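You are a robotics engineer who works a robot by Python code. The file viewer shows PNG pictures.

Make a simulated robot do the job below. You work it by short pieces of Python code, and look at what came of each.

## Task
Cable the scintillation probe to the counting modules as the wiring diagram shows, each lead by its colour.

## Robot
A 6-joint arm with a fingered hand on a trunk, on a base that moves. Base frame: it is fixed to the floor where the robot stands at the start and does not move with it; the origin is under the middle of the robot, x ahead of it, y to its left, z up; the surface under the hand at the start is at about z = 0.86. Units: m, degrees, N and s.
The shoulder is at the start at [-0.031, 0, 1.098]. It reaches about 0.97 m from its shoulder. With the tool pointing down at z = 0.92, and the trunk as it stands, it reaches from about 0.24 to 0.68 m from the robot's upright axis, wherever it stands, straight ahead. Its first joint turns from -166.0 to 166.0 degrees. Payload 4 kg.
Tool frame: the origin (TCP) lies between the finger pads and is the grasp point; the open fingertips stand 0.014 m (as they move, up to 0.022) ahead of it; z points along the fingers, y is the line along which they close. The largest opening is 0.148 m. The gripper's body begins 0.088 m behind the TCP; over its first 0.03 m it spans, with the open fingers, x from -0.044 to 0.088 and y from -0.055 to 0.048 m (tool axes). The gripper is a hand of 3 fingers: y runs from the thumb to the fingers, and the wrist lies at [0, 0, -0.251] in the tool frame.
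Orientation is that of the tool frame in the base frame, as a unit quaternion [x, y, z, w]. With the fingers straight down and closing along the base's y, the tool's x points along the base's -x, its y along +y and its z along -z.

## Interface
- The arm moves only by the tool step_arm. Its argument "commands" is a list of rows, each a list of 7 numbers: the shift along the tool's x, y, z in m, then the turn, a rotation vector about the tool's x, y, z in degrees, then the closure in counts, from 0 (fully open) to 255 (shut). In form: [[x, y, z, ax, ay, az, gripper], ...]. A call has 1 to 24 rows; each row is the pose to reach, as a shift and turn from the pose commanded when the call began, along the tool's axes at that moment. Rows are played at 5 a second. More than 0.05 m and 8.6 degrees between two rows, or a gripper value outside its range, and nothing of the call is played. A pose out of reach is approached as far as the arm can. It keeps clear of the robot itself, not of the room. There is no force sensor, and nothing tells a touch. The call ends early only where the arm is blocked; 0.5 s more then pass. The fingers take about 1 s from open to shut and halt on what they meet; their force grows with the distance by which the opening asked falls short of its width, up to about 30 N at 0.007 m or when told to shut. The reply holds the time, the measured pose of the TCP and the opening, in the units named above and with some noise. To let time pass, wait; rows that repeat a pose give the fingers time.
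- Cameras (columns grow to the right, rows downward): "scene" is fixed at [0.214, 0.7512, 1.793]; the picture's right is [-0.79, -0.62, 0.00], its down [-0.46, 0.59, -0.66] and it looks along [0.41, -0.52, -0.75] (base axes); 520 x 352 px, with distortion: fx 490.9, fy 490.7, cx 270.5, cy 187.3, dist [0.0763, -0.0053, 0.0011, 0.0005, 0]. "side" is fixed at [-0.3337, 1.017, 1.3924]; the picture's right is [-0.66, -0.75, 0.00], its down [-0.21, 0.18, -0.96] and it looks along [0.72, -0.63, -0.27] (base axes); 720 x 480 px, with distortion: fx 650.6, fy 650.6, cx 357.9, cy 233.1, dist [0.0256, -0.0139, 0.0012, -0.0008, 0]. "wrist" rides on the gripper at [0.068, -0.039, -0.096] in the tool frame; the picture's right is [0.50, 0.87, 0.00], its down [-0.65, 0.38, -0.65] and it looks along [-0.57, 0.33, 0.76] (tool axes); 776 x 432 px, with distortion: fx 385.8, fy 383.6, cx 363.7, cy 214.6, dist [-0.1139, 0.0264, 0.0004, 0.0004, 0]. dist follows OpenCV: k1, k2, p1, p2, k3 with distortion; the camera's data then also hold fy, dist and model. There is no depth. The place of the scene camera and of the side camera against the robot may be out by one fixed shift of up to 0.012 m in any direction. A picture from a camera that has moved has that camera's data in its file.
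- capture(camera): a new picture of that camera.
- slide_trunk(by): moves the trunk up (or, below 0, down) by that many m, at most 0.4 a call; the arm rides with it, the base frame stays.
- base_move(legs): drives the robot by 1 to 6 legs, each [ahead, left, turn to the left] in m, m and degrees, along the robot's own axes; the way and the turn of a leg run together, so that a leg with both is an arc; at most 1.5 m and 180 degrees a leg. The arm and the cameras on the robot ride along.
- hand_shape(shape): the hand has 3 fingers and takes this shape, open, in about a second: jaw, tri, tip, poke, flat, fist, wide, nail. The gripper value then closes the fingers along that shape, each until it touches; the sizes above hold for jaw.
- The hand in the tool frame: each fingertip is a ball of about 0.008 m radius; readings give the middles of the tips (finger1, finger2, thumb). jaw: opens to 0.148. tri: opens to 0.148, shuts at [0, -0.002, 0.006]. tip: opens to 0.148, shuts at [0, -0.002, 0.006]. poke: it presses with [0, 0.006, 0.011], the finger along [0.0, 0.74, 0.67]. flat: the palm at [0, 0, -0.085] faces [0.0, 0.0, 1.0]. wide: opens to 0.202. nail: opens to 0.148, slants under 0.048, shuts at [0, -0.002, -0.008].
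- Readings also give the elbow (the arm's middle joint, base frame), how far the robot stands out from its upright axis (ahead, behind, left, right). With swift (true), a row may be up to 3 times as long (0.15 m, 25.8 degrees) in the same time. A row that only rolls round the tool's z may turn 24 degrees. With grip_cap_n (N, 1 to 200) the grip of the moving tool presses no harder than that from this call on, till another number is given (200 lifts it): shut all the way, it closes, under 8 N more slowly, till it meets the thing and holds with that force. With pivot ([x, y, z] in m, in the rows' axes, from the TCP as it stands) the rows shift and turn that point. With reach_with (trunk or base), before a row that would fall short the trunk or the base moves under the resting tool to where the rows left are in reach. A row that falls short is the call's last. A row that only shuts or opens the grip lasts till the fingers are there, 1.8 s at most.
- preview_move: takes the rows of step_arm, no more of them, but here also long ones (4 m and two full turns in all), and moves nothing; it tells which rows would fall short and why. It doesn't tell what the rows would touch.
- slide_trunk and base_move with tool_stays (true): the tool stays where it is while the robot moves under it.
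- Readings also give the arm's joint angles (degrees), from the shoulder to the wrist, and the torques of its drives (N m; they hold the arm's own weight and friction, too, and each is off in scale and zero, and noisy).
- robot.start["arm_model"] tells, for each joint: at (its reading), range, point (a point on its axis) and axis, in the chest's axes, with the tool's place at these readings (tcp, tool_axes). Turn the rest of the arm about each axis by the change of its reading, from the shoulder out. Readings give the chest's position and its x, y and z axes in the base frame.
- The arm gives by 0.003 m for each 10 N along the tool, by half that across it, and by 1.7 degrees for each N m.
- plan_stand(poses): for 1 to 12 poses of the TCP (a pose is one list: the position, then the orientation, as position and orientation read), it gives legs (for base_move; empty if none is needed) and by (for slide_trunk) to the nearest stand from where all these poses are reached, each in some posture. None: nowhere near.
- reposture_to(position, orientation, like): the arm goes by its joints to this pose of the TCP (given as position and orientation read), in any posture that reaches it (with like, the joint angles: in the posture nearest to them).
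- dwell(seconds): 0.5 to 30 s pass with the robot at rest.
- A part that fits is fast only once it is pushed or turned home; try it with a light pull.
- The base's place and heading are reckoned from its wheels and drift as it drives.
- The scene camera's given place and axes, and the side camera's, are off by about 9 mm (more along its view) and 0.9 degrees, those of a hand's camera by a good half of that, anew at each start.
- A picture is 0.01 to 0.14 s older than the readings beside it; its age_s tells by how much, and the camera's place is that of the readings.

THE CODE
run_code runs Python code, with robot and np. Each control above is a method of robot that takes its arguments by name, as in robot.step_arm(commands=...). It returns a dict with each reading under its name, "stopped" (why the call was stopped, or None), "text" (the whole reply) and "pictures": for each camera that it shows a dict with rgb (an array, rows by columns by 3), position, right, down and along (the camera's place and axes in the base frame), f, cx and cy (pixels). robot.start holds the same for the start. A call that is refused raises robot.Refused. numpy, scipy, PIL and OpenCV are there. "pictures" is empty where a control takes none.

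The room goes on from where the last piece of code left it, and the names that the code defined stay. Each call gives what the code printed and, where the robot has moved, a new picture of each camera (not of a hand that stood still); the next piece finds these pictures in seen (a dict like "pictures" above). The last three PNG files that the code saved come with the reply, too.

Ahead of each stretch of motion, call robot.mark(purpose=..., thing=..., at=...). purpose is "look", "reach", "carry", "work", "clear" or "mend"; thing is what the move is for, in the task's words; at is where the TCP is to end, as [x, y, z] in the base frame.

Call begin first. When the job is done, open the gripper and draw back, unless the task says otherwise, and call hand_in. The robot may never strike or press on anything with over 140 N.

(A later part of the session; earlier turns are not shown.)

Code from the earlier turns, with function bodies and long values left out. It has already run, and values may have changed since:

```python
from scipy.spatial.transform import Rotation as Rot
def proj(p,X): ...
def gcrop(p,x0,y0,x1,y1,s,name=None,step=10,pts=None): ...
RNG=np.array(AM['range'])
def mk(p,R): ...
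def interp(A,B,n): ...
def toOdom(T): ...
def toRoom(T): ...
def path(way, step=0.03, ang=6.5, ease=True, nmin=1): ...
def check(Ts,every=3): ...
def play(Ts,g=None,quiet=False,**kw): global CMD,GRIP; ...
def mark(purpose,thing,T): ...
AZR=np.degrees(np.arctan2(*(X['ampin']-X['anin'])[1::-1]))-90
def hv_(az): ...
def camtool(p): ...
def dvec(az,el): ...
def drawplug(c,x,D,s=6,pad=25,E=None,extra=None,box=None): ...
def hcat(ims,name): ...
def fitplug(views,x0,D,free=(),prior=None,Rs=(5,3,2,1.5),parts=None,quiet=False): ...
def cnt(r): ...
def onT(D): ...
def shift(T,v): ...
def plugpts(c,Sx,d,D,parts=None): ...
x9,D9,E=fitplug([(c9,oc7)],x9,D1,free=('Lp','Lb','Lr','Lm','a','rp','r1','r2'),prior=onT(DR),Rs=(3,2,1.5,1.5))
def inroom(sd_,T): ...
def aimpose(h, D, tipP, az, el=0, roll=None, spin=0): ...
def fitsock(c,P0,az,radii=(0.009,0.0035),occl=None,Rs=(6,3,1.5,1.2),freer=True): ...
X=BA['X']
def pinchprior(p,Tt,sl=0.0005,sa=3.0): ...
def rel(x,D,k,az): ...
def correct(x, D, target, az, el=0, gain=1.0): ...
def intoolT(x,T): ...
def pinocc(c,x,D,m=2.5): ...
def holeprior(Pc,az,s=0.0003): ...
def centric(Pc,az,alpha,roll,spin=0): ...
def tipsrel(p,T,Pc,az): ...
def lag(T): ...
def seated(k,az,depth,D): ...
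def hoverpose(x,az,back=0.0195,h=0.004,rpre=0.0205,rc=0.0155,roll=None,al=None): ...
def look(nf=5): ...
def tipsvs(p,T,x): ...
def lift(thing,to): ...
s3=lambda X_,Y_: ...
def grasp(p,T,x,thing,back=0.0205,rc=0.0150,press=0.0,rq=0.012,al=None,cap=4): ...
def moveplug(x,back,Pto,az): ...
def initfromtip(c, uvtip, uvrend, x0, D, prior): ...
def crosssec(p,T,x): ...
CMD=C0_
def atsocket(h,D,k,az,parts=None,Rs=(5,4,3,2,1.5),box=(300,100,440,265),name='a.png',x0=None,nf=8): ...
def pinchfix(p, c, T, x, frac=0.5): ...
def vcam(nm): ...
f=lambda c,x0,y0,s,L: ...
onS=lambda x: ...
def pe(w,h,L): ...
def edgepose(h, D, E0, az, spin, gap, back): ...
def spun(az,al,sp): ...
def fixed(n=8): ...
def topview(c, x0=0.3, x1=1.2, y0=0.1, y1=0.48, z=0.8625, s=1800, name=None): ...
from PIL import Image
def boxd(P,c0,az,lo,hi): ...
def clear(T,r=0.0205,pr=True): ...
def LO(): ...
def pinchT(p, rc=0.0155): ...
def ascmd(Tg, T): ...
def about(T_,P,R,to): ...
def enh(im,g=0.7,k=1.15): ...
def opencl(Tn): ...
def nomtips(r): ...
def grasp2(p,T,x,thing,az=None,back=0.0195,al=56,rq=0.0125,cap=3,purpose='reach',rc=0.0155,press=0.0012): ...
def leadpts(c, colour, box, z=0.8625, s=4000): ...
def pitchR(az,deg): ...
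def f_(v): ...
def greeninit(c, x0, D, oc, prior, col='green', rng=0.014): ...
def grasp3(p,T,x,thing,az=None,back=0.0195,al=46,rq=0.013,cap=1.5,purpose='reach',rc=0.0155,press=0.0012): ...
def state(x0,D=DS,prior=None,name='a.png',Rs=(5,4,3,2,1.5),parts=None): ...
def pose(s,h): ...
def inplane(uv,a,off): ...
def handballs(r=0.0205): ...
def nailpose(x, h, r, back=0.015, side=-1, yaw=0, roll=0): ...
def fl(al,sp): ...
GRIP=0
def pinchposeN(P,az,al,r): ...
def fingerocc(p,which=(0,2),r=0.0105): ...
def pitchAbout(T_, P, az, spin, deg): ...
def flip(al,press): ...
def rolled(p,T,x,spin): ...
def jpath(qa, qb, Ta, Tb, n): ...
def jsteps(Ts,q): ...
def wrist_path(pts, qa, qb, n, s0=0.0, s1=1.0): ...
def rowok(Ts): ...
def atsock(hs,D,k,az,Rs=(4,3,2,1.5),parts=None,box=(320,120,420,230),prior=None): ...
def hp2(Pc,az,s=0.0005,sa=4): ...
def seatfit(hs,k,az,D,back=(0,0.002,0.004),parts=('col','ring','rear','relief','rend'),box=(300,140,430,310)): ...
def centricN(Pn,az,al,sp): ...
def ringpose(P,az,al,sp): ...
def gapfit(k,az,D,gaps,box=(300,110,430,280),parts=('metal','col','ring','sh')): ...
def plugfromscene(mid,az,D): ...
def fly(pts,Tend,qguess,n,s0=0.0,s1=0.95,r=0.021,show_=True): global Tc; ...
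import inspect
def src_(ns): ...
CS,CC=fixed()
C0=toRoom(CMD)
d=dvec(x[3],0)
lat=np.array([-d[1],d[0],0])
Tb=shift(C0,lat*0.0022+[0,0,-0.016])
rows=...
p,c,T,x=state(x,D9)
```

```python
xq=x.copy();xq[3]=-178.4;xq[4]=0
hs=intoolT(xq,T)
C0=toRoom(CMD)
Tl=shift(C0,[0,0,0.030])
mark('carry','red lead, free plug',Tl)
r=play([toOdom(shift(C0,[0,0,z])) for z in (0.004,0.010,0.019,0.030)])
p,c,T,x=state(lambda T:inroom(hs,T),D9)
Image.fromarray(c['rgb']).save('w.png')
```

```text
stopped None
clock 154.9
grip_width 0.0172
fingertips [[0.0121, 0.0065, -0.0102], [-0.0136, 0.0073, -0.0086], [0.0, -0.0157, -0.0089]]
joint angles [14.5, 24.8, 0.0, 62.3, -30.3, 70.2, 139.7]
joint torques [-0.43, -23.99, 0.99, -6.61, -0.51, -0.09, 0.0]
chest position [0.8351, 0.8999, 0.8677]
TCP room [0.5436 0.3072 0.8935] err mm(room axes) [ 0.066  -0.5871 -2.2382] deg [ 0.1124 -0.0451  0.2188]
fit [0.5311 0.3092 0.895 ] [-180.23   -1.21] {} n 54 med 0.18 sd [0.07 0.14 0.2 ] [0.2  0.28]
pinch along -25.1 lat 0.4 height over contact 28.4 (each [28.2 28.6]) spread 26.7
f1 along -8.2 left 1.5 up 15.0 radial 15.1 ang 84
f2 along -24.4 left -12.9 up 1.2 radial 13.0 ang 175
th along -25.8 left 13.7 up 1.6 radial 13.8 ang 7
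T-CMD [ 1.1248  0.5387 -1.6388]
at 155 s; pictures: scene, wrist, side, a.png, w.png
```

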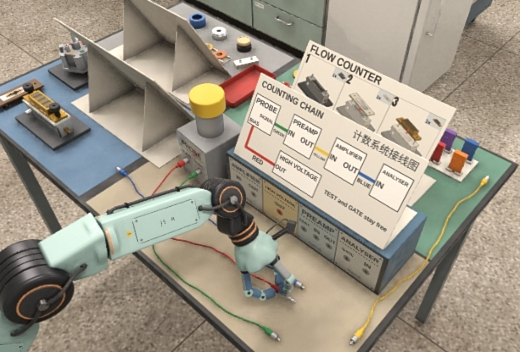

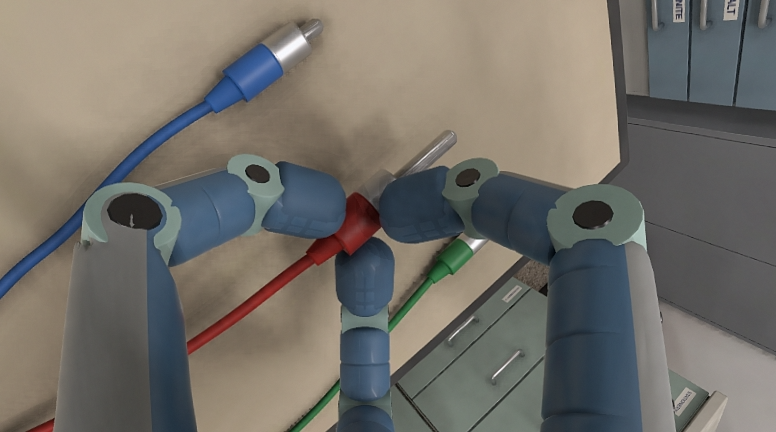

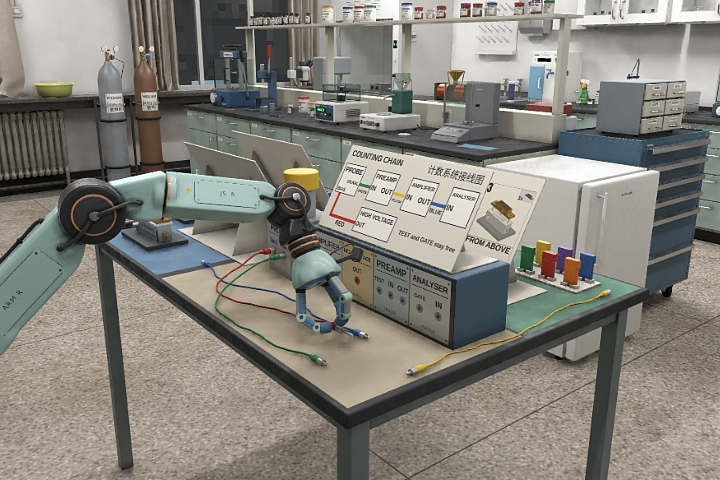

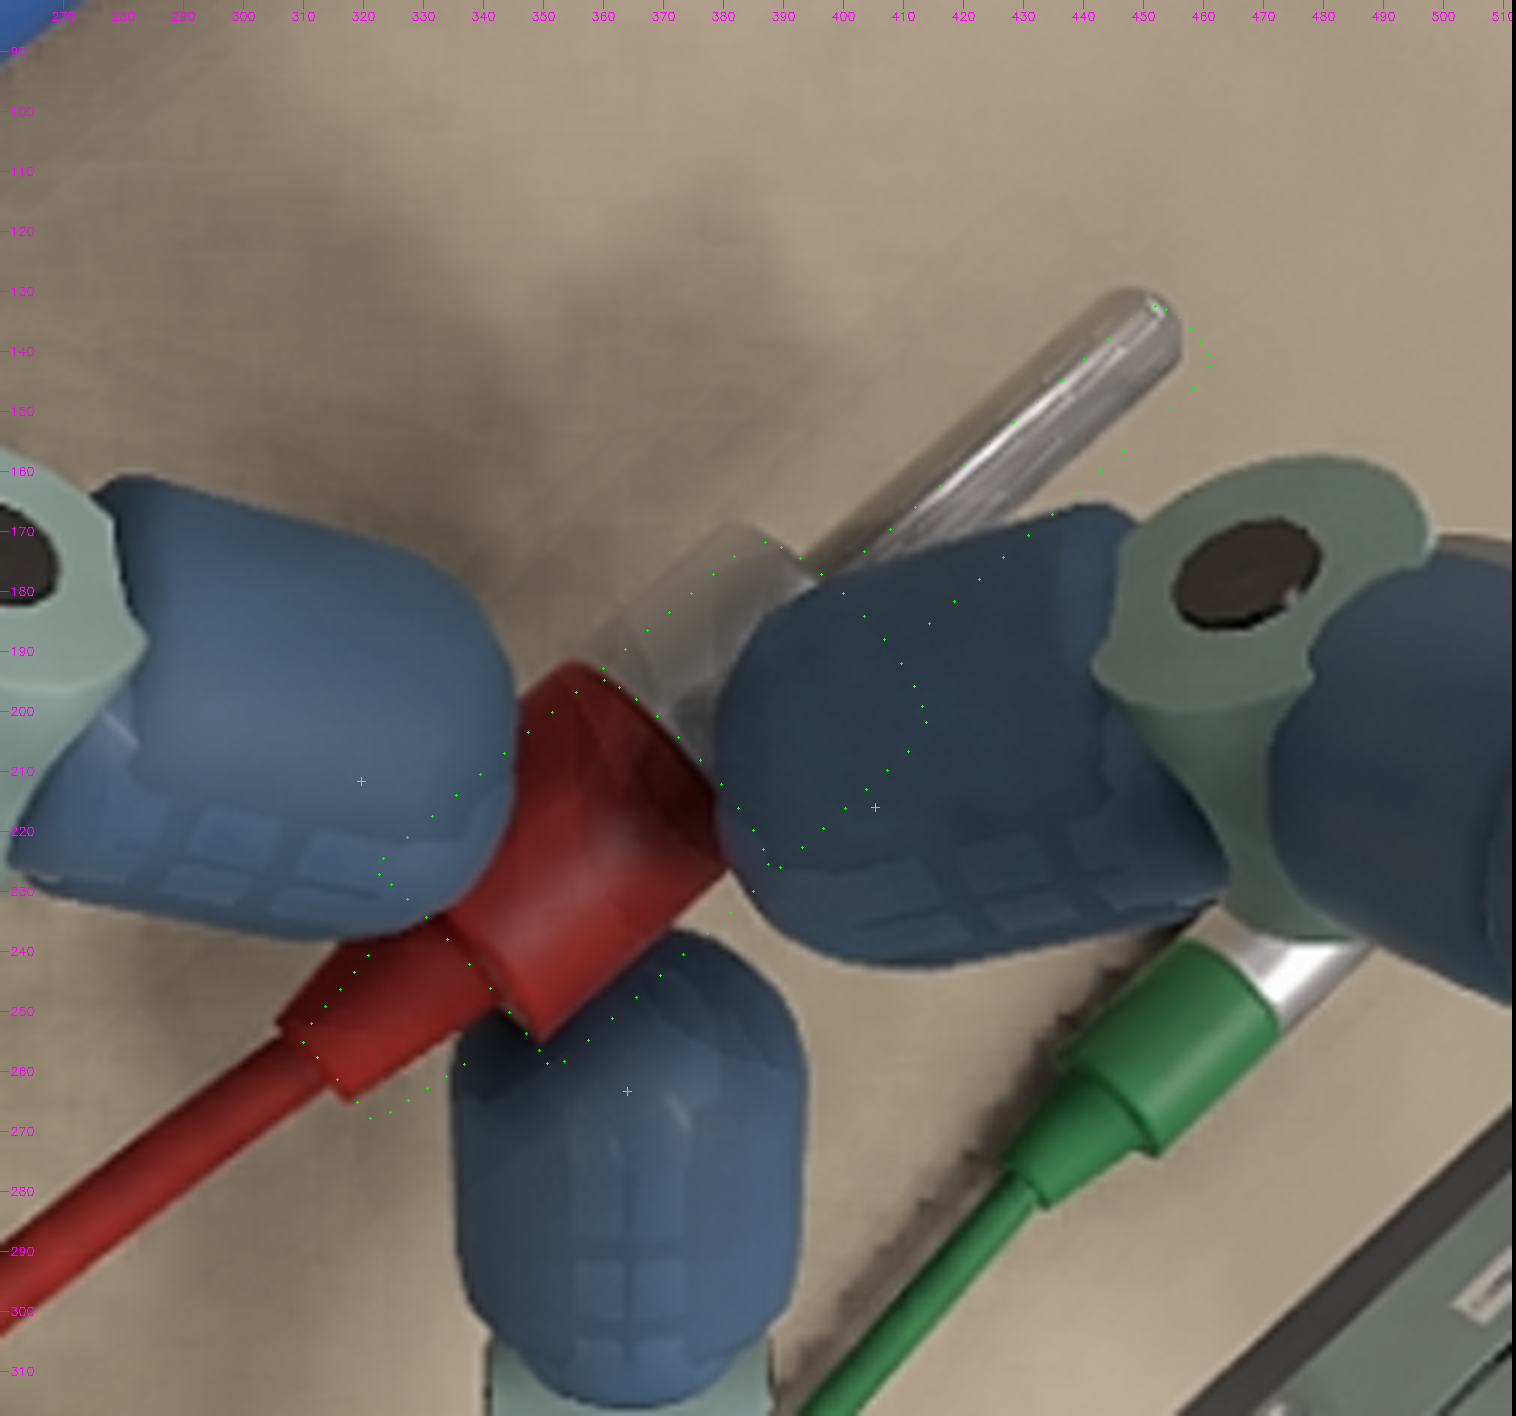

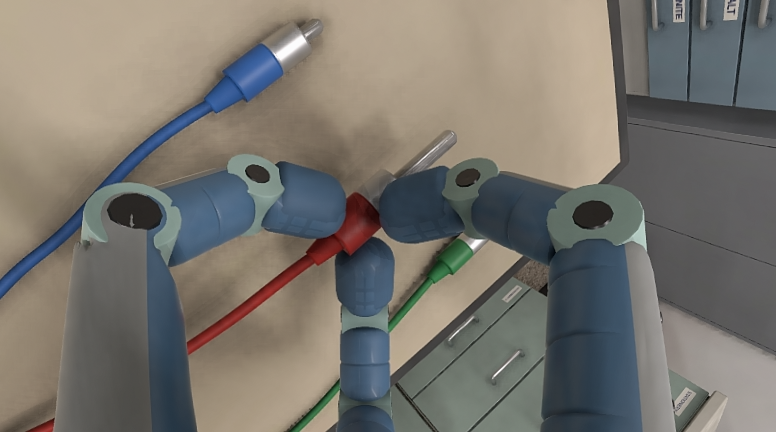

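```python
pr=pinchprior(p,T,sl=0.0007,sa=5)[0]
oc=fingerocc(p)
x0=inroom(hs,T)
xi=initfromtip(c,np.array([454.5,134.]),np.array([311,258.]),x0,D9,lambda v:list(pr(v))+[(v[4]-0)/2.])
print(xi)
x,_,E=fitplug([(c,oc)],xi,D9,prior=pr,Rs=(2.5,2,1.5))
crosssec(p,T,x)
hcat([drawplug(c,x,D9,6,pad=30,extra=proj(camtool(p),p['tips']))],'a.png')
hs=intoolT(x,T);print(hs,np.degrees(np.arccos(hs[1][2])))
for dep in (-0.009,0,0.006,0.010,0.014,0.018):
    Ta=aimpose(hs,D9,X['hv']+hv_(AZR)*dep,AZR);print(dep,Ta[:3,3]);clear(Ta,0.0145)
```

```text
[   0.5314    0.3076    0.8946 -178.4206    1.8765]
fit [0.5315 0.3077 0.894 ] [-180.01   -1.56] {} n 76 med 0.25 sd [0.06 0.11 0.16] [0.16 0.22]
f1 along -8.0 left 0.1 up 16.0 radial 16.0 ang 90
f2 along -24.1 left -14.3 up 2.1 radial 14.5 ang 172
th along -25.5 left 12.4 up 2.5 radial 12.6 ang 11
(array([0.0094, 0.0056, 0.0075]), array([0.6787, 0.4528, 0.5782])) 54.673479234691136
-0.009 [0.6695 0.2018 0.9137]
{'rack': (23.0, 62.2)}
0 [0.669  0.1928 0.9137]
{'rack': (14.0, 53.5), 'card': (22.4, 55.5)}
0.006 [0.6686 0.1868 0.9137]
{'rack': (8.0, 47.8), 'card': (17.2, 49.5)}
0.01 [0.6683 0.1828 0.9137]
{'rack': (4.0, 44.0), 'card': (13.9, 45.5)}
0.014 [0.6681 0.1789 0.9137]
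{'rack': (-0.0, 40.2), 'card': (10.8, 41.5)}
0.018 [0.6679 0.1749 0.9137]
{'rack': (-4.0, 36.4), 'card': (8.0, 37.5)}
at 155 s; pictures: a.png
```

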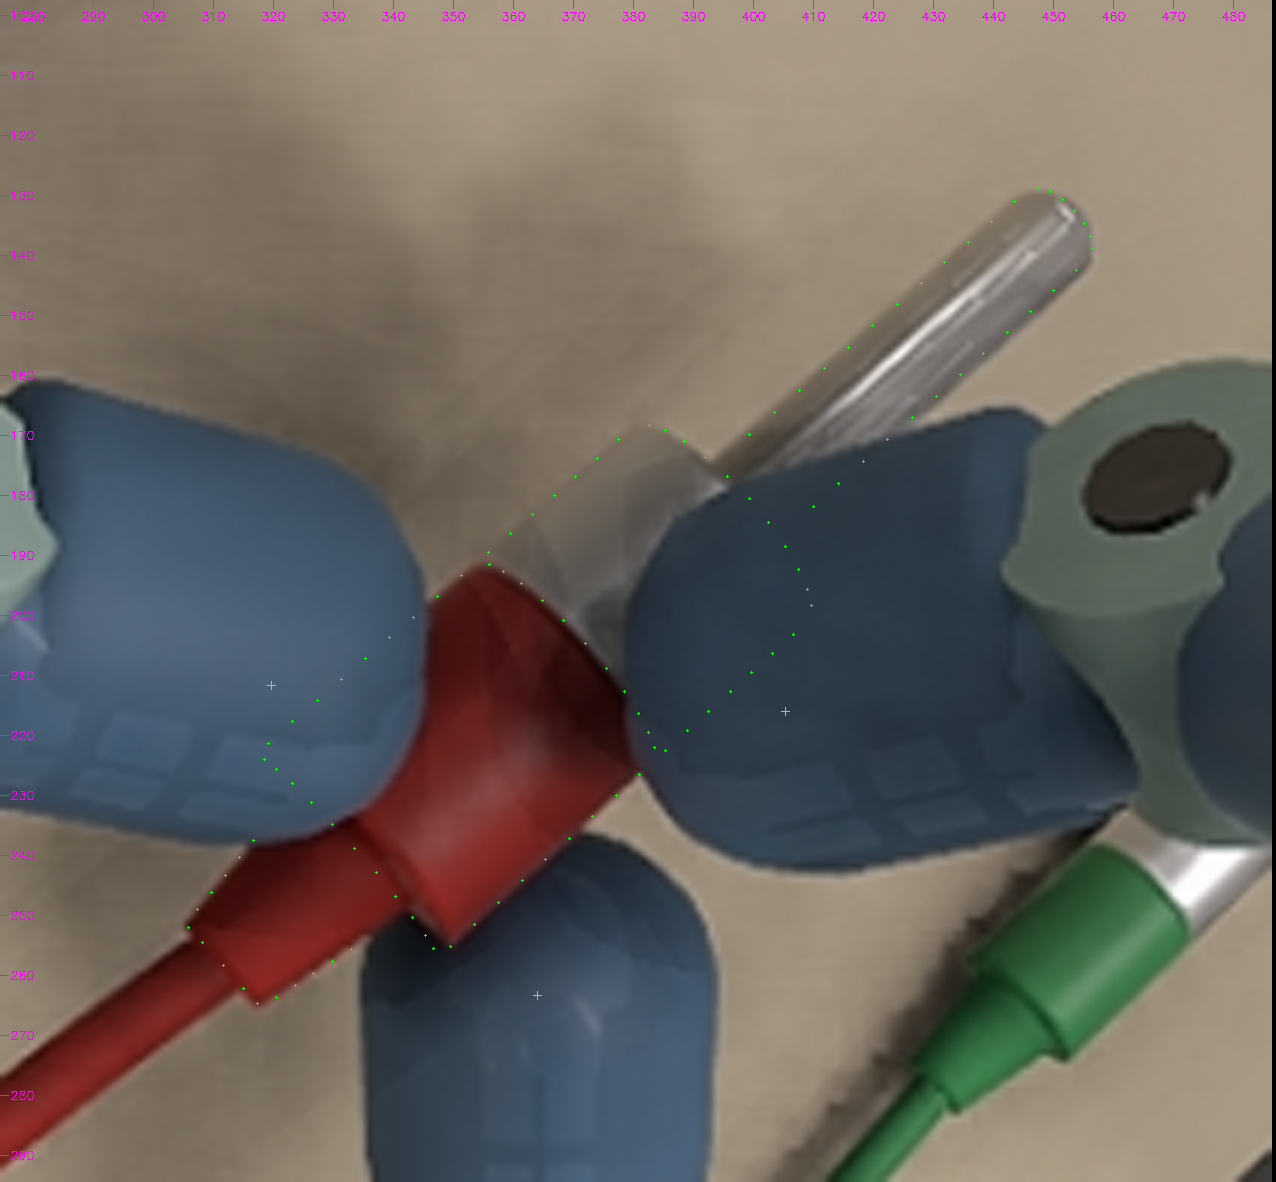

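```python
Ta=aimpose(hs,D9,X['hv']+hv_(AZR)*-0.010,AZR)
dR=hv_(AZR)
way=[mk(np.array([0.585,0.290,0.922]),interp(toRoom(CMD),Ta,10)[3][:3,:3]),mk(Ta[:3,3]-dR*0.030+[-0.004,0,0.006],Ta[:3,:3]),Ta]
Ts=path(way,step=0.025,ang=7.5);rowok(Ts);check(Ts,2)
for t in Ts:
    tr=toRoom(t);xx=inroom(hs,tr);print(np.round(tr[:3,3],3),'tip',np.round(xx[:3]+dvec(xx[3],xx[4])*D9['Lp'],3),np.round(xx[3:]),end=' ');clear(tr,0.0145)
```

```text
max turn 7.4 max step 0.021 rows 14
0 [0.548  0.3059 0.8985] [ 14.  23.  65. -30.  68. 137.] 0.0 
2 [0.5657 0.2983 0.9098] [ 14.  17.  72. -28.  58. 125.] 0.0 
4 [0.5845 0.2897 0.9203] [ 15.  13.  78. -22.  49. 109.] 0.0 
6 [0.6065 0.275  0.9214] [ 16.  11.  81. -13.  43.  90.] 0.0 
8 [0.63   0.2587 0.9208] [17. 11. 81. -0. 39. 67.] 0.0 
10 [0.6534 0.2424 0.9201] [18. 13. 79. 14. 40. 43.] 0.0 
12 [0.6687 0.2149 0.9161] [17. 17. 73. 20. 44. 33.] 0.0 
13 [0.6696 0.2028 0.9137] [17. 19. 70. 19. 45. 34.] 0.0 
[0.548 0.306 0.899] tip [0.507 0.303 0.898] [-176.   -1.] {}
[0.557 0.302 0.904] tip [0.517 0.294 0.904] [-169.   -1.] {}
[0.566 0.298 0.91 ] tip [0.527 0.285 0.909] [-161.   -1.] {}
[0.575 0.294 0.915] tip [0.538 0.276 0.915] [-154.   -1.] {}
[0.584 0.29  0.92 ] tip [0.551 0.267 0.92 ] [-147.   -1.] {}
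[0.595 0.283 0.922] tip [0.564 0.256 0.921] [-139.   -1.] {}
[0.607 0.275 0.921] tip [0.58  0.244 0.921] [-132.   -1.] {}
[0.618 0.267 0.921] tip [0.596 0.233 0.921] [-124.   -0.] {}
[0.63  0.259 0.921] tip [0.612 0.222 0.921] [-117.   -0.] {}
[0.642 0.251 0.92 ] tip [0.629 0.212 0.92 ] [-110.   -0.] {}
[0.653 0.242 0.92 ] tip [0.645 0.202 0.92 ] [-102.   -0.] {}
[0.663 0.235 0.92 ] tip [0.66  0.194 0.92 ] [-95.  -0.] {}
[0.669 0.215 0.916] tip [0.667 0.174 0.916] [-94.  -0.] {}
[0.67  0.203 0.914] tip [0.668 0.162 0.914] [-94.  -0.] {'rack': (24.0, 63.1)}
at 155 s; pictures: none, as the robot has not moved
```

```python
mark('carry','red lead, free plug, to HIGH VOLTAGE OUT',Ta)
r=play(Ts)
p,c,T,x,Pc=atsock(hs,D9,'hv',AZR,Rs=(2.5,2,1.5),box=(420,90,520,190))
```

```text
stopped None
clock 158.2
grip_width 0.016
fingertips [[0.0111, 0.0065, -0.0101], [-0.0136, 0.0073, -0.0086], [0.0, -0.0157, -0.0089]]
joint angles [17.0, 19.5, 0.0, 69.1, 19.4, 45.0, 33.8]
joint torques [-0.11, -23.43, 1.06, -6.55, 0.39, -0.57, -0.1]
chest position [0.8352, 0.9, 0.8677]
TCP room [0.669  0.2008 0.9123] err mm(room axes) [-0.574  -1.9944 -1.4174] deg [-0.0465  0.0279  0.0243]
fit [0.6695 0.1889 0.9117] [-92.85   0.68] {} n 80 med 0.13 sd [0.12 0.06 0.17] [0.18 0.24]
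f1 along -9.0 left -0.0 up 16.2 radial 16.2 ang 90
f2 along -24.8 left -13.7 up 2.9 radial 14.0 ang 168
th along -25.9 left 13.0 up 3.4 radial 13.4 ang 15
socket [473.3667 124.0689] [-1.6444 -0.4649  9.0294  3.5914] 0.21554042102112514
tip rel socket mm: depth -9.32 lateral(left+) 2.15 up -1.44 | yaw 0.65 pitch 0.68
T-CMD [ 0.4892 -0.1502 -1.6465]
at 158 s; pictures: scene, wrist, side, a.png
```

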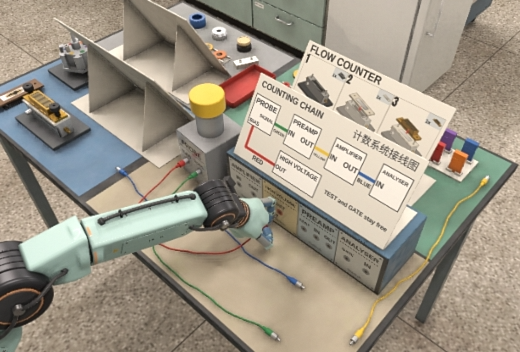

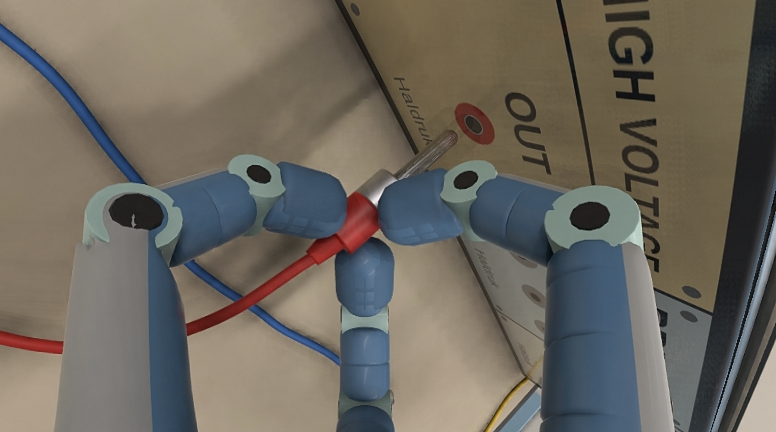

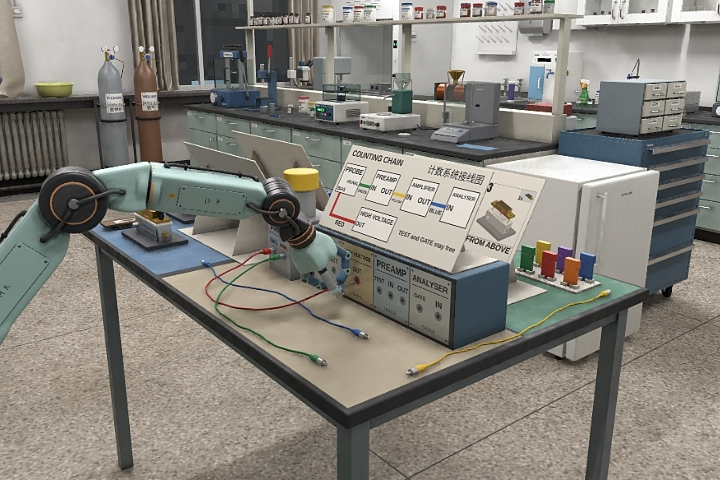

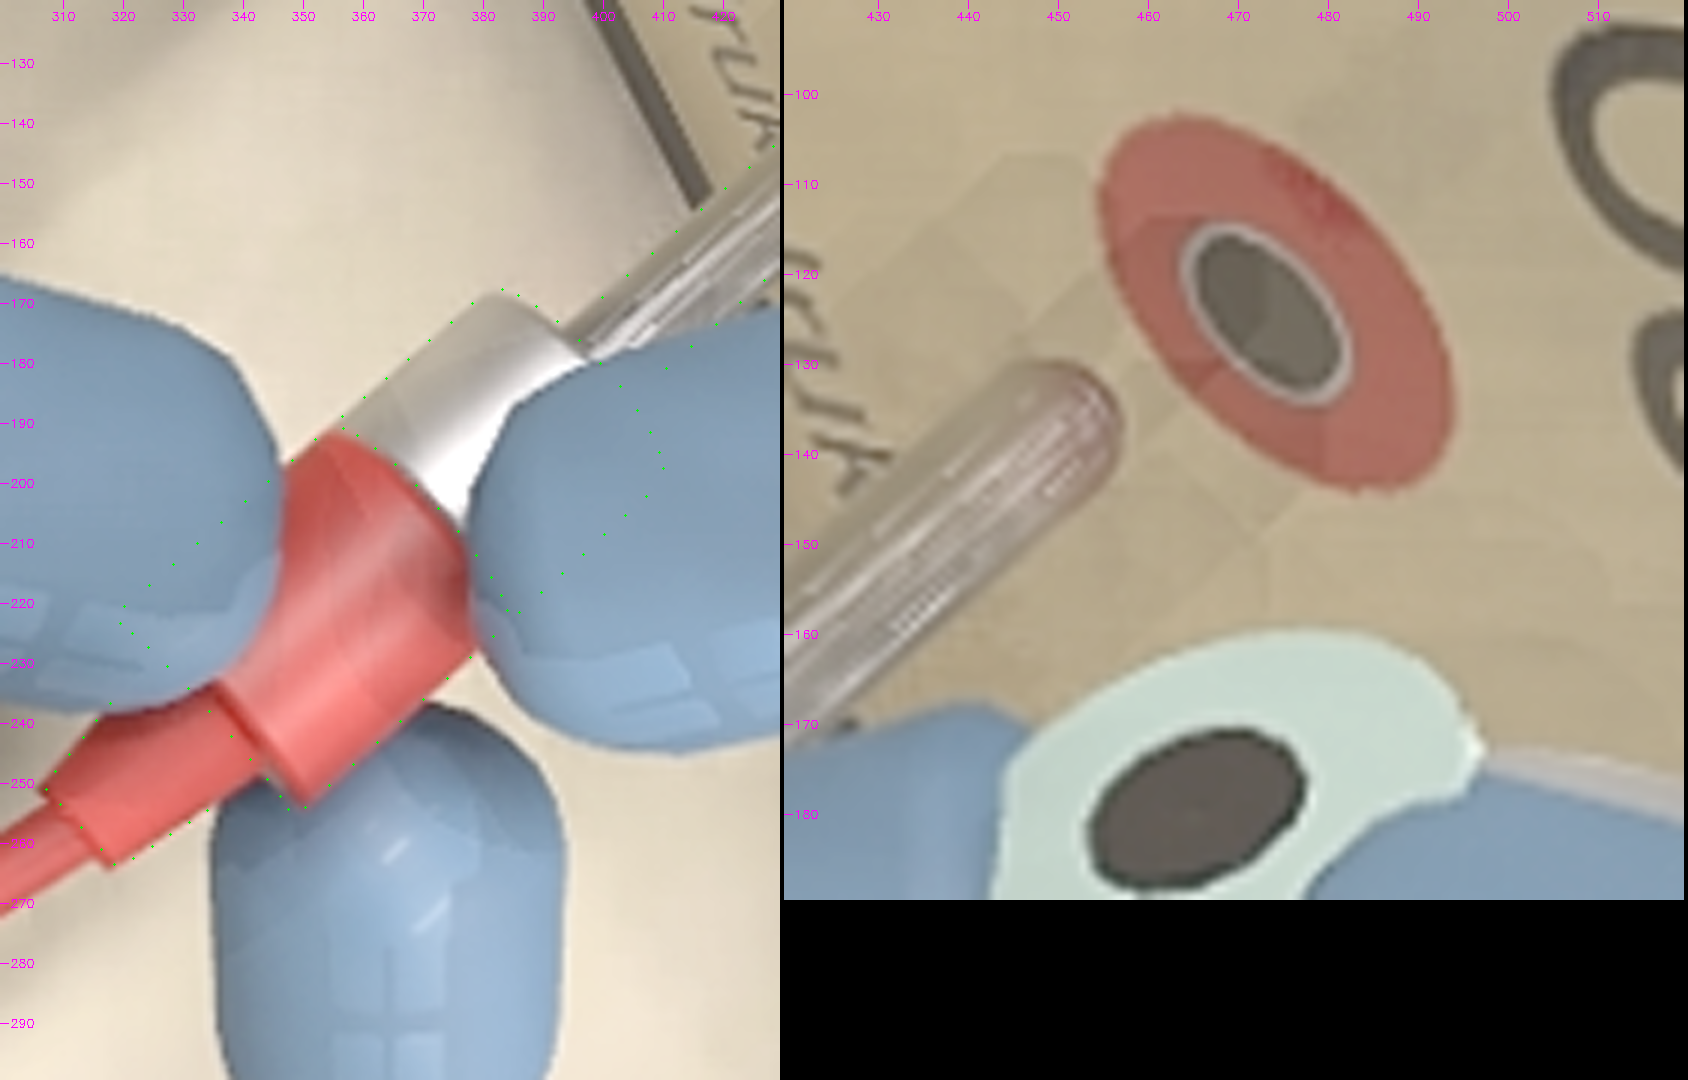

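```python
hs=intoolT(x,T)
Tn=correct(x,D9,Pc-dR*0.001,AZR)
mark('carry','red lead, free plug, to HIGH VOLTAGE OUT',Tn)
r=play(path([Tn],step=0.005,nmin=2))
p,c,T,x,Pc=atsock(hs,D9,'hv',AZR,Rs=(2.5,2,1.5),box=(410,90,510,190))
```

```text
stopped None
clock 158.9
grip_width 0.016
fingertips [[0.0111, 0.0065, -0.0101], [-0.0136, 0.0073, -0.0086], [0.0, -0.0157, -0.0089]]
joint angles [16.8, 21.4, 0.0, 65.2, 17.9, 47.4, 35.9]
joint torques [-0.46, -24.28, 1.01, -6.46, 0.36, -0.61, -0.1]
chest position [0.8351, 0.8998, 0.8677]
TCP room [0.6664 0.1924 0.9153] err mm(room axes) [-0.9608 -2.2233 -0.3538] deg [ 0.2193  0.0099 -0.058 ]
fit [0.668  0.1815 0.9134] [-93.13  -0.33] {} n 80 med 0.18 sd [0.12 0.06 0.17] [0.17 0.23]
f1 along -8.8 left -0.4 up 16.1 radial 16.1 ang 91
f2 along -24.7 left -14.0 up 2.7 radial 14.2 ang 169
th along -25.6 left 12.7 up 3.2 radial 13.2 ang 14
socket [452.7305 131.7341] [-1.5275 -1.6271  9.0961  3.4294] 0.026052069580974415
tip rel socket mm: depth -1.88 lateral(left+) 0.82 up 0.89 | yaw 0.38 pitch -0.33
T-CMD [ 0.9246  0.4724 -1.7948]
at 159 s; pictures: scene, wrist, side, a.png
```

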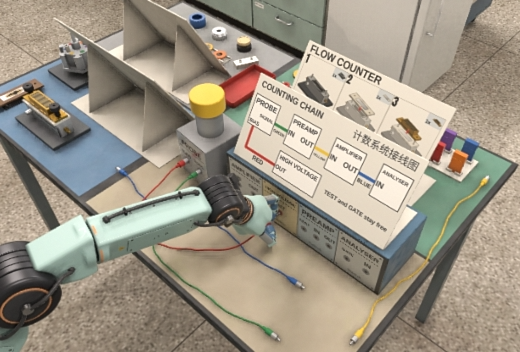

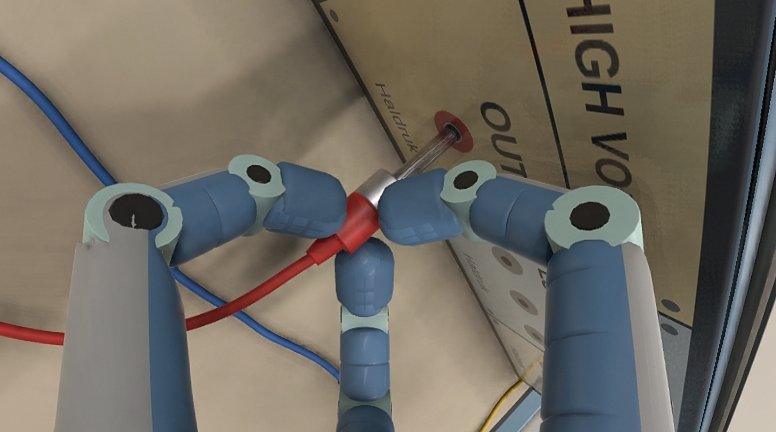

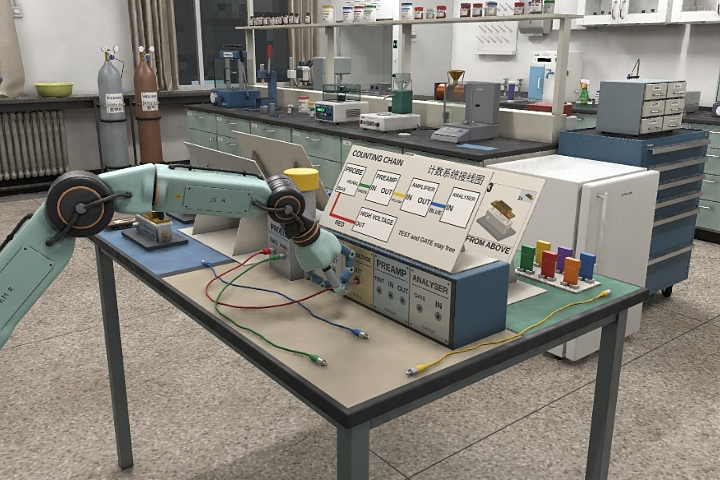

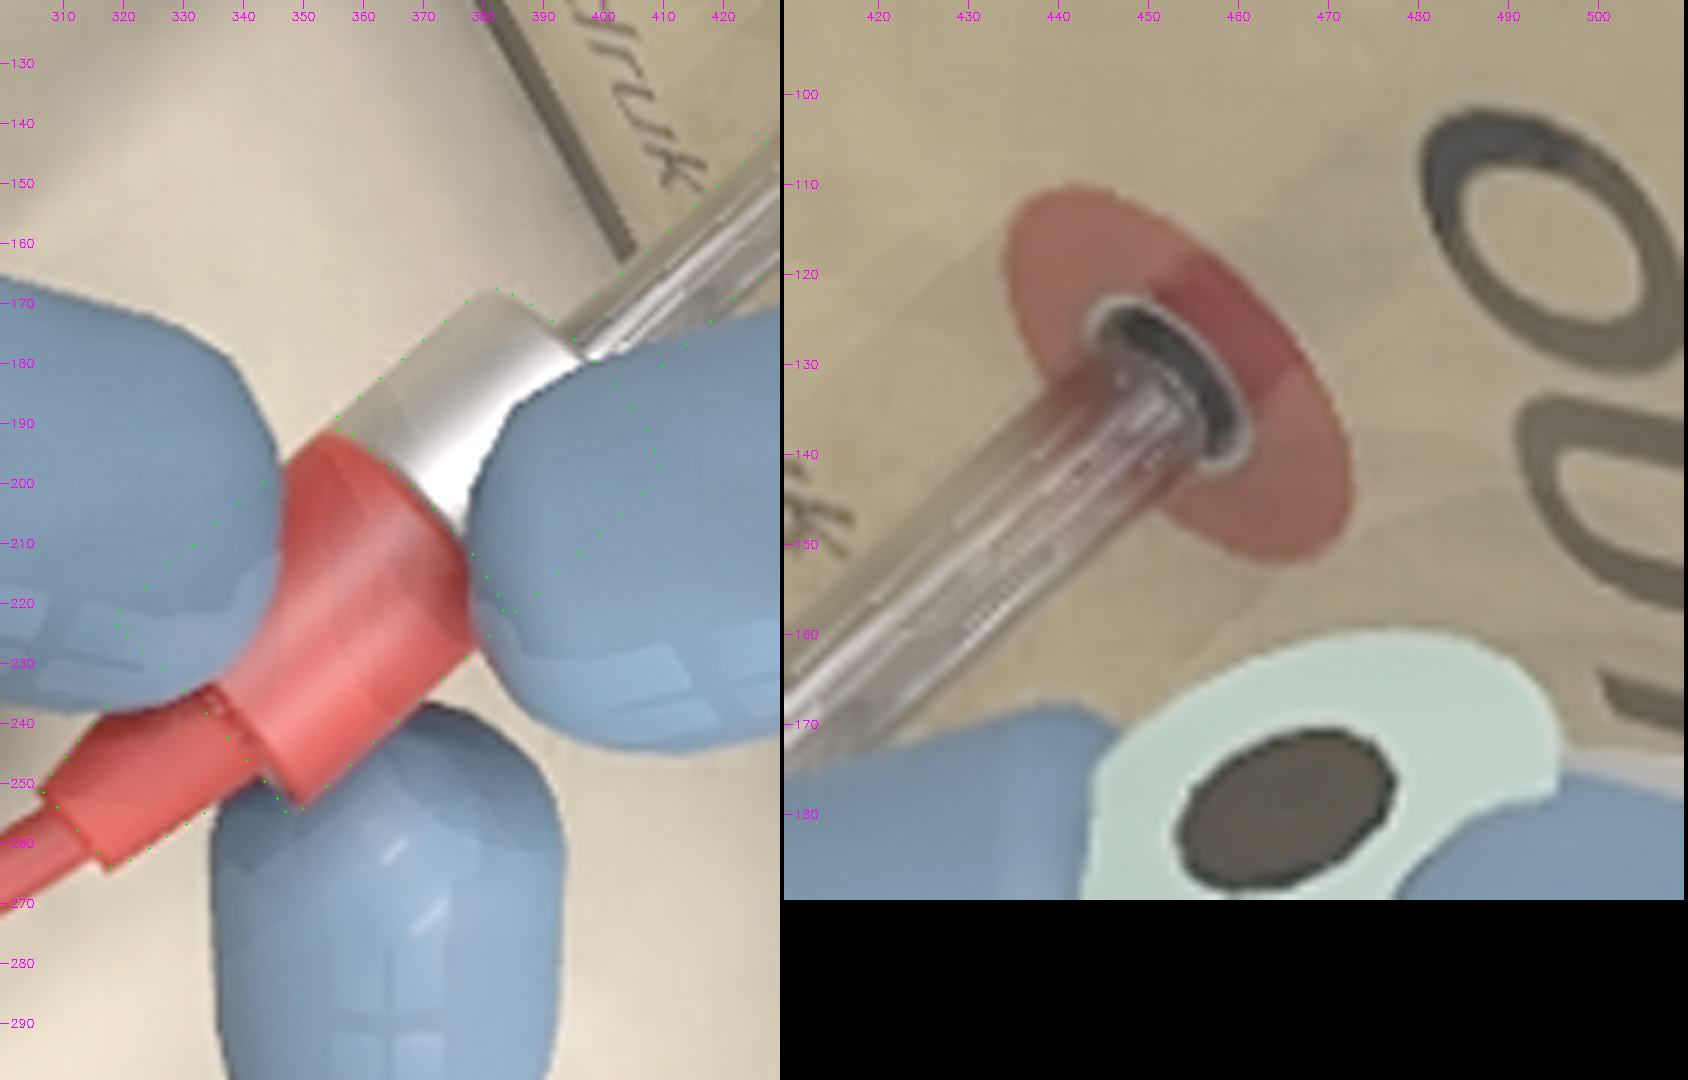

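```python
hs=intoolT(x,T)
lR=np.array([-dR[1],dR[0],0])
C0=shift(toRoom(CMD),-lR*0.0004+[0,0,-0.0004])
Tn=shift(C0,dR*0.0135)
mark('work','red lead, plug into HIGH VOLTAGE OUT',Tn)
r=play([toOdom(shift(C0,dR*s)) for s in (0.002,0.005,0.008,0.011,0.0135)],grip_cap_n=9)
def insock(hs,k,az,D,gaps,box=(300,90,470,290),parts=('metal','col','ring','sh','rear','relief','rend')):
    p,c,T=look(2);p,c,T=look(12);oc=fingerocc(p);ce=dict(c);ce['rgb']=enh(c['rgb'],0.6,1.2)
    x0=inroom(hs,T);po=pinocc(c,x0,D)
    Pc,uv,xx,m=fitsock(c,X[k],az,radii=(0.009,),occl=lambda q:po(q)|oc(q),freer=False);print('socket',uv,xx*1000,m);best=None;pp=pinchprior(p,T,sl=0.001,sa=20)[0]
    for b in gaps:
        x0=inroom(hs,T);x0[:3]-=b*hv_(az);x,_,E=fitplug([(c,oc)],x0,D,prior=lambda v:hp2(Pc,az,0.001,2.5)(v)+list(pp(v)),Rs=(3,2,1.5),parts=parts,quiet=True)
        sc=sum(((np.abs(((proj(c,P)-e)*n).sum(1))<0.7)&ok).sum() for (t,P),(e,n,ok) in zip(plugpts(c,x[:3],dvec(x[3],x[4]),D,parts),E[0]))
        if best is None or sc>best[0]: best=(sc,x)
    x=best[1];print('score',best[0]);rel(x,D,Pc,az);crosssec(p,T,x);print('gap mm %.1f'%(-(x[:3]-Pc)@hv_(az)*1e3),'T-CMD',(T[:3,3]-toRoom(CMD)[:3,3])*1000)
    hcat([drawplug(ce,x,D,6,box=box,extra=[uv]),gcrop(ce,*box,5)],'a.png');return p,c,T,x,Pc
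p,c,T,x,Pc=insock(hs,'hv',AZR,D9,(0,0.002,0.004))
```

```text
stopped None
clock 160.5
grip_width 0.0137
fingertips [[0.0078, 0.0041, -0.0133], [-0.0135, 0.007, -0.0079], [0.0002, -0.0155, -0.0081]]
joint angles [16.5, 23.8, 0.0, 61.2, 17.2, 48.9, 36.9]
joint torques [-0.55, -23.39, 1.07, -7.01, 0.36, -1.22, -0.05]
chest position [0.8353, 0.9003, 0.8677]
TCP room [0.6661 0.1803 0.9145] err mm(room axes) [-0.0146 -0.8035 -0.7538] deg [ 0.2193  0.0099 -0.058 ]
socket [428.4445 151.3043] [-0.5813 -0.768   8.9975] 0.07997751589708381
score 35
tip rel socket mm: depth 6.54 lateral(left+) -0.04 up -0.05 | yaw -0.31 pitch -0.95
f1 along -10.5 left -0.3 up 17.1 radial 17.1 ang 91
f2 along -20.5 left -13.9 up 2.7 radial 14.2 ang 169
th along -21.4 left 12.4 up 3.4 radial 12.9 ang 15
gap mm 21.3 T-CMD [ 1.8303  1.8447 -0.3948]
at 160 s; pictures: scene, wrist, side, a.png
```

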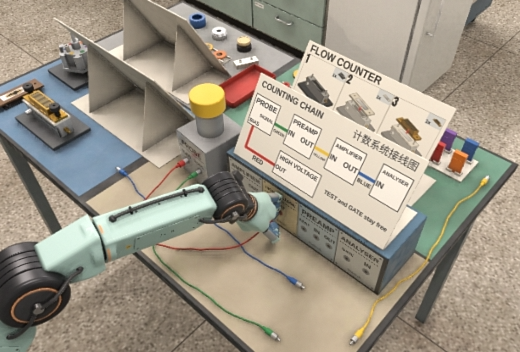

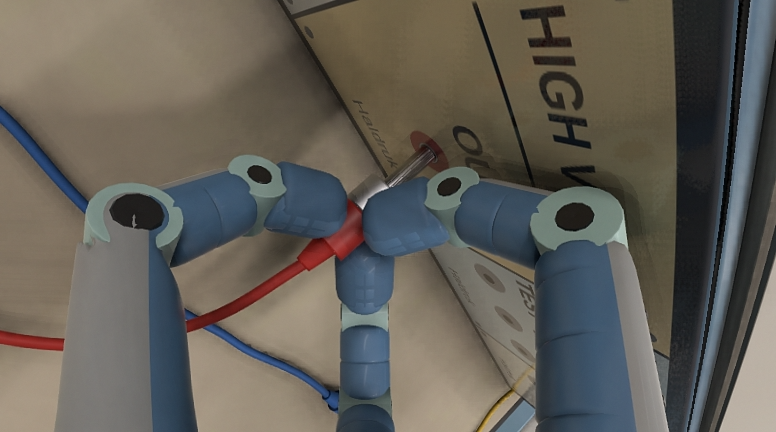

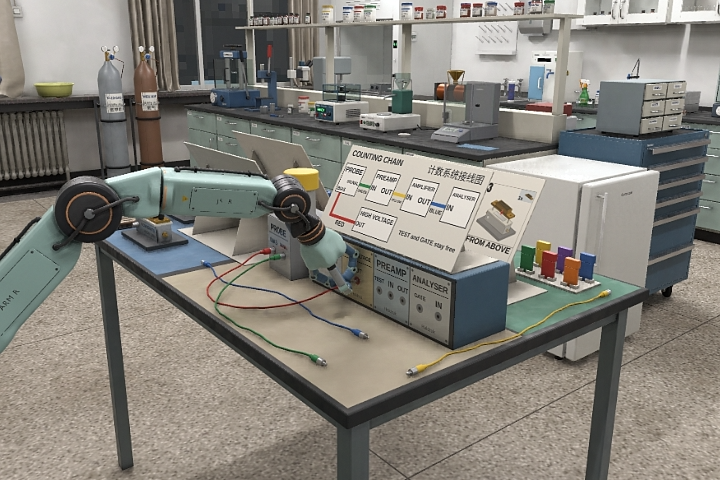

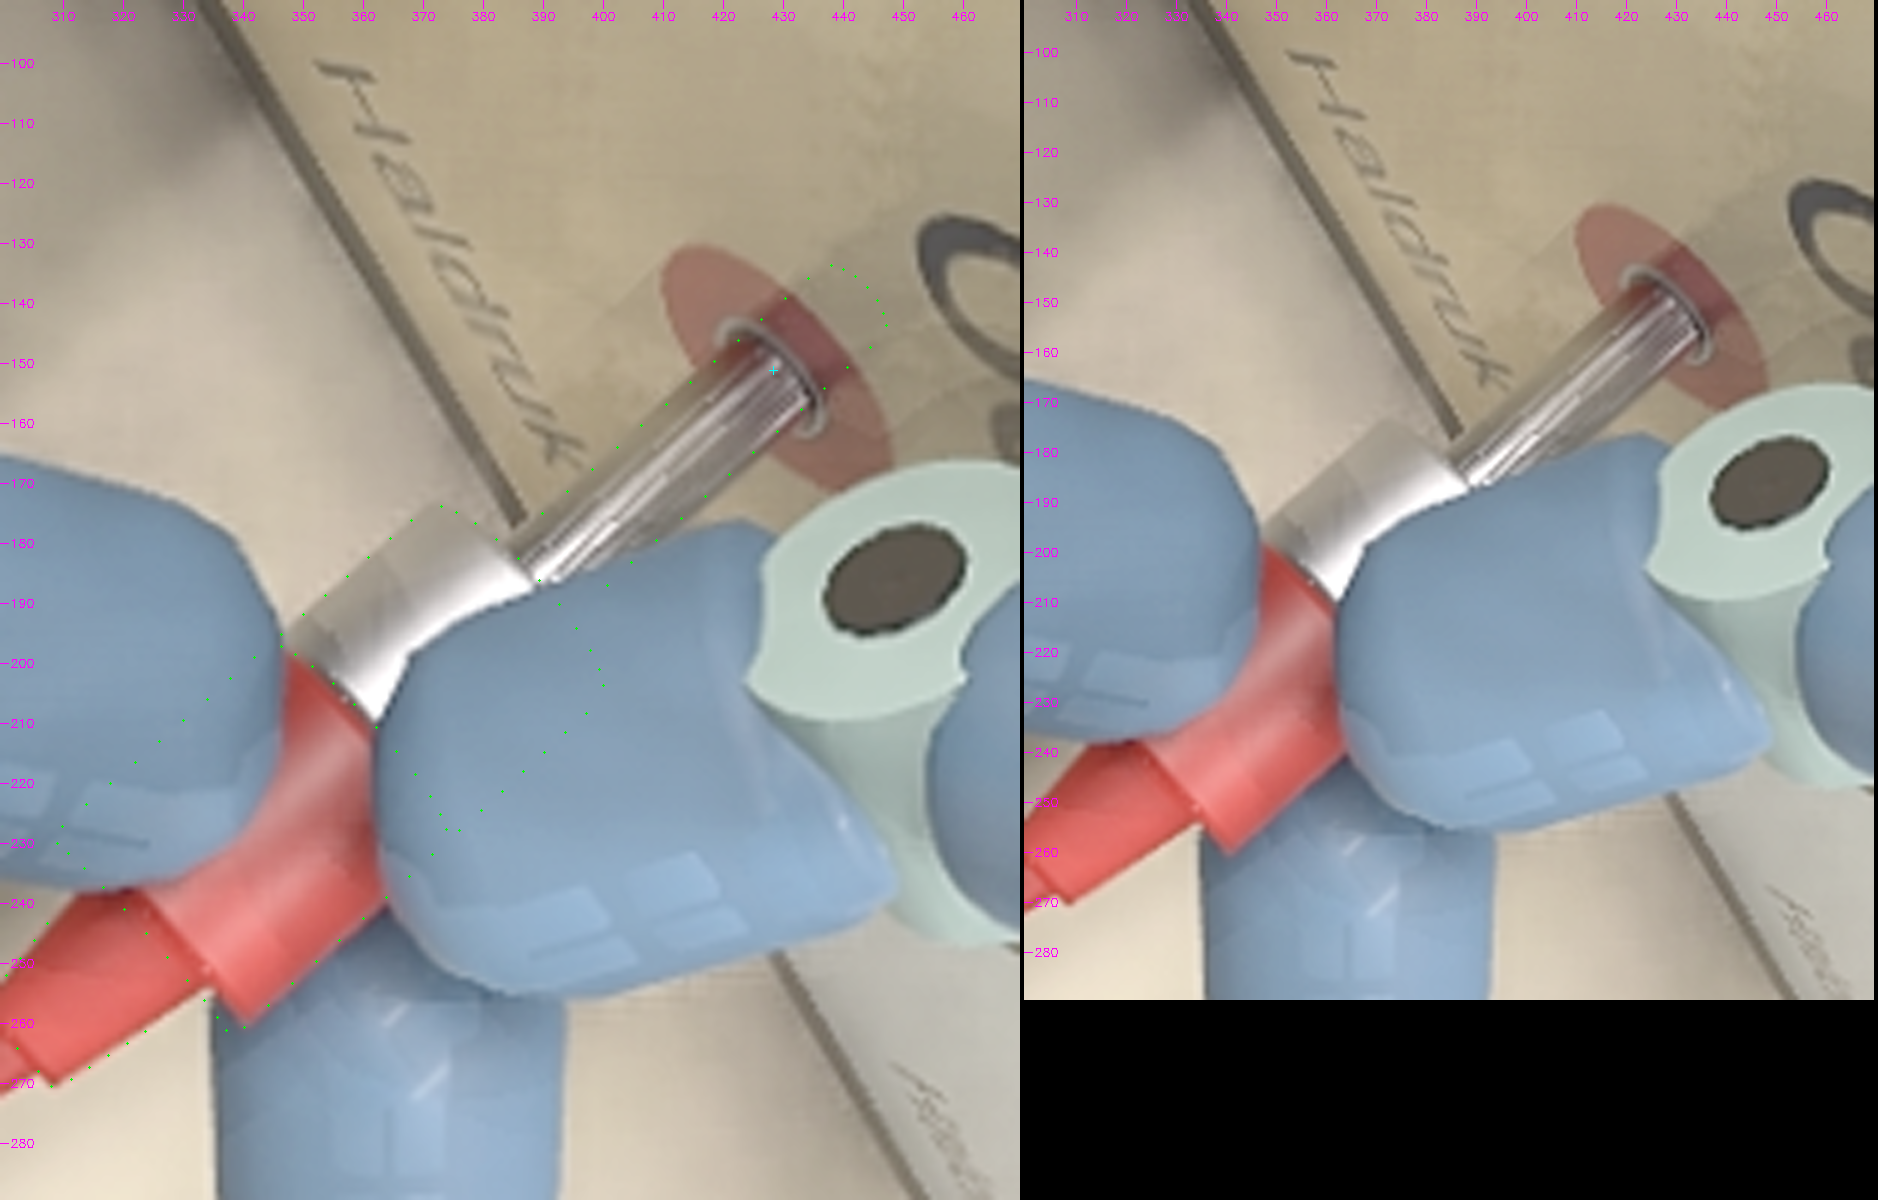

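```python
def plugclear(Tt,x,D,r):
    B,nf=handballs(r);P=B[:nf,:3]@Tt[:3,:3].T+Tt[:3,3]-x[:3];d=dvec(x[3],x[4]);s=P@d;rad=np.linalg.norm(P-np.outer(s,d),axis=1)
    ds=np.maximum(np.maximum(s,-D['Lb']-s),0);dr=np.maximum(rad-D['a'],0);return (np.hypot(ds,dr)-B[:nf,3]).min()
def regrip(x,T,D,az,al=80,back=0.041,r=0.021,n=10,sp=0):
    d=hv_(az);Pr=x[:3]-dvec(x[3],x[4])*back;Tg=ringpose(Pr,az,al,sp);P0_=T[:3,3]+T[:3,:3]@[0,0,-0.008]
    rv=Rot.from_matrix(Tg[:3,:3]@T[:3,:3].T).as_rotvec();out=[]
    wv=np.ones(n);wv[0]=wv[-1]=0.6;S_=np.r_[0,np.cumsum(wv)/wv.sum()]
    for s in S_:
        R=Rot.from_rotvec(rv*s).as_matrix()@T[:3,:3];P=P0_+(Pr-P0_)*s-d*0.002*(1-s);Tt=mk(P-R@[0,0,-0.008],R);out.append(Tt)
        print('%.2f plug %.1f'%(s,plugclear(Tt,x,D,r)*1e3),end=' ');clear(Tt,r)
    C=toRoom(CMD);dp=C[:3,3]-T[:3,3];dR_=C[:3,:3]@T[:3,:3].T
    return [toOdom(mk(t[:3,3]+dp*(1-0.5*s),Rot.from_rotvec(Rot.from_matrix(dR_).as_rotvec()*(1-s)).as_matrix()@t[:3,:3])) for t,s in zip(out,S_)]
xs=np.r_[x[:3],AZR,0]
Ts=regrip(xs,T,D9,AZR);rowok(Ts);check(Ts,1);print(RNG)
```

```text
0.00 plug 1.5 {'rack': (1.8, 44.8), 'card': (10.5, 45.7)}
0.07 plug 1.5 {'rack': (5.0, 50.4), 'card': (14.4, 52.2)}
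0.17 plug 1.7 {'rack': (10.5, 59.7), 'card': (21.9, 62.8)}
0.28 plug 2.4 {'rack': (16.1, 69.1)}
0.39 plug 3.4 {'rack': (21.9, 78.5)}
0.50 plug 4.7 {}
0.61 plug 5.9 {}
0.72 plug 5.8 {}
0.83 plug 5.9 {}
0.93 plug 6.9 {'table': (23.0, 26.7)}
1.00 plug 8.1 {'table': (20.3, 21.5)}
max turn 4.9 max step 0.003 rows 11
0 [0.6663 0.1831 0.9153] [16. 23. 62. 17. 48. 37.] 0.0 
1 [0.6665 0.1845 0.915 ] [17. 21. 67. 20. 43. 35.] 0.0 
2 [0.6668 0.1867 0.9145] [17. 18. 74. 26. 35. 29.] 0.0 
3 [0.667  0.189  0.9142] [17. 16. 81. 35. 27. 20.] 0.0 
4 [0.6673 0.1913 0.9138] [18. 14. 86. 50. 21.  5.] 0.0 
5 [0.6676 0.1937 0.9135] [ 18.  13.  91.  74.  17. -19.] 0.0 
6 [0.6679 0.1961 0.9132] [ 18.  13.  96. 104.  17. -48.] 0.0 
7 [0.6682 0.1985 0.913 ] [ 18.  12. 100. 127.  21. -71.] 0.0 
8 [0.6685 0.2011 0.9127] [ 18.  13. 103. 141.  27. -85.] 0.0 
9 [0.6688 0.2036 0.9125] [ 18.  14. 106. 150.  35. -94.] 0.0 
10 [0.669  0.2052 0.9124] [ 18.  14. 108. 154.  39. -97.] 0.0 
[[-164.  164.]
 [ -84.  118.]
 [   0.    0.]
 [   2.  147.]
 [-164.  164.]
 [-115.  115.]
 [-172.  172.]]
at 160 s; pictures: none, as the robot has not moved
```

```python
Ts[0]=toOdom(shift(toRoom(CMD),-dR*0.0008))
mark('reach','red lead, rear of the plug',toRoom(Ts[-1]))
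r=play(Ts,[cnt(0.0185),cnt(0.020)]+[cnt(0.021)]*(len(Ts)-2))
p,c,T,x,Pc=gapfit('hv',AZR,D9,(0.019,0.021,0.023),box=(290,70,450,260),parts=('metal','col','ring','sh','rear'))
```

```text
stopped None
clock 163.6
grip_width 0.0255
fingertips [[0.0182, 0.01, -0.0092], [-0.0185, 0.0095, -0.0084], [0.0003, -0.0207, -0.0082]]
joint angles [18.0, 14.2, 0.0, 107.4, 153.5, 38.8, -97.2]
joint torques [-0.13, -20.38, 0.99, -5.79, 0.39, 0.96, -0.04]
chest position [0.8352, 0.9, 0.8677]
TCP room [0.6682 0.2042 0.9128] err mm(room axes) [-0.7713 -1.0327  0.4113] deg [-0.0508 -0.1154  0.0389]
socket [388.9772 121.3183] [-0.1332  0.1165  8.9968] 0.01686249895346718
score 59
tip rel socket mm: depth 6.42 lateral(left+) -0.27 up -0.10 | yaw -1.28 pitch 0.31
f1 along -37.3 left -0.8 up 20.0 radial 20.0 ang 92
f2 along -41.8 left -18.9 up -11.7 radial 22.2 ang -148
th along -42.3 left 16.7 up -10.5 radial 19.7 ang -32
gap mm 21.4 T-CMD [ 1.0939 -0.1179 -0.8288]
at 164 s; pictures: scene, wrist, side, a.png
```

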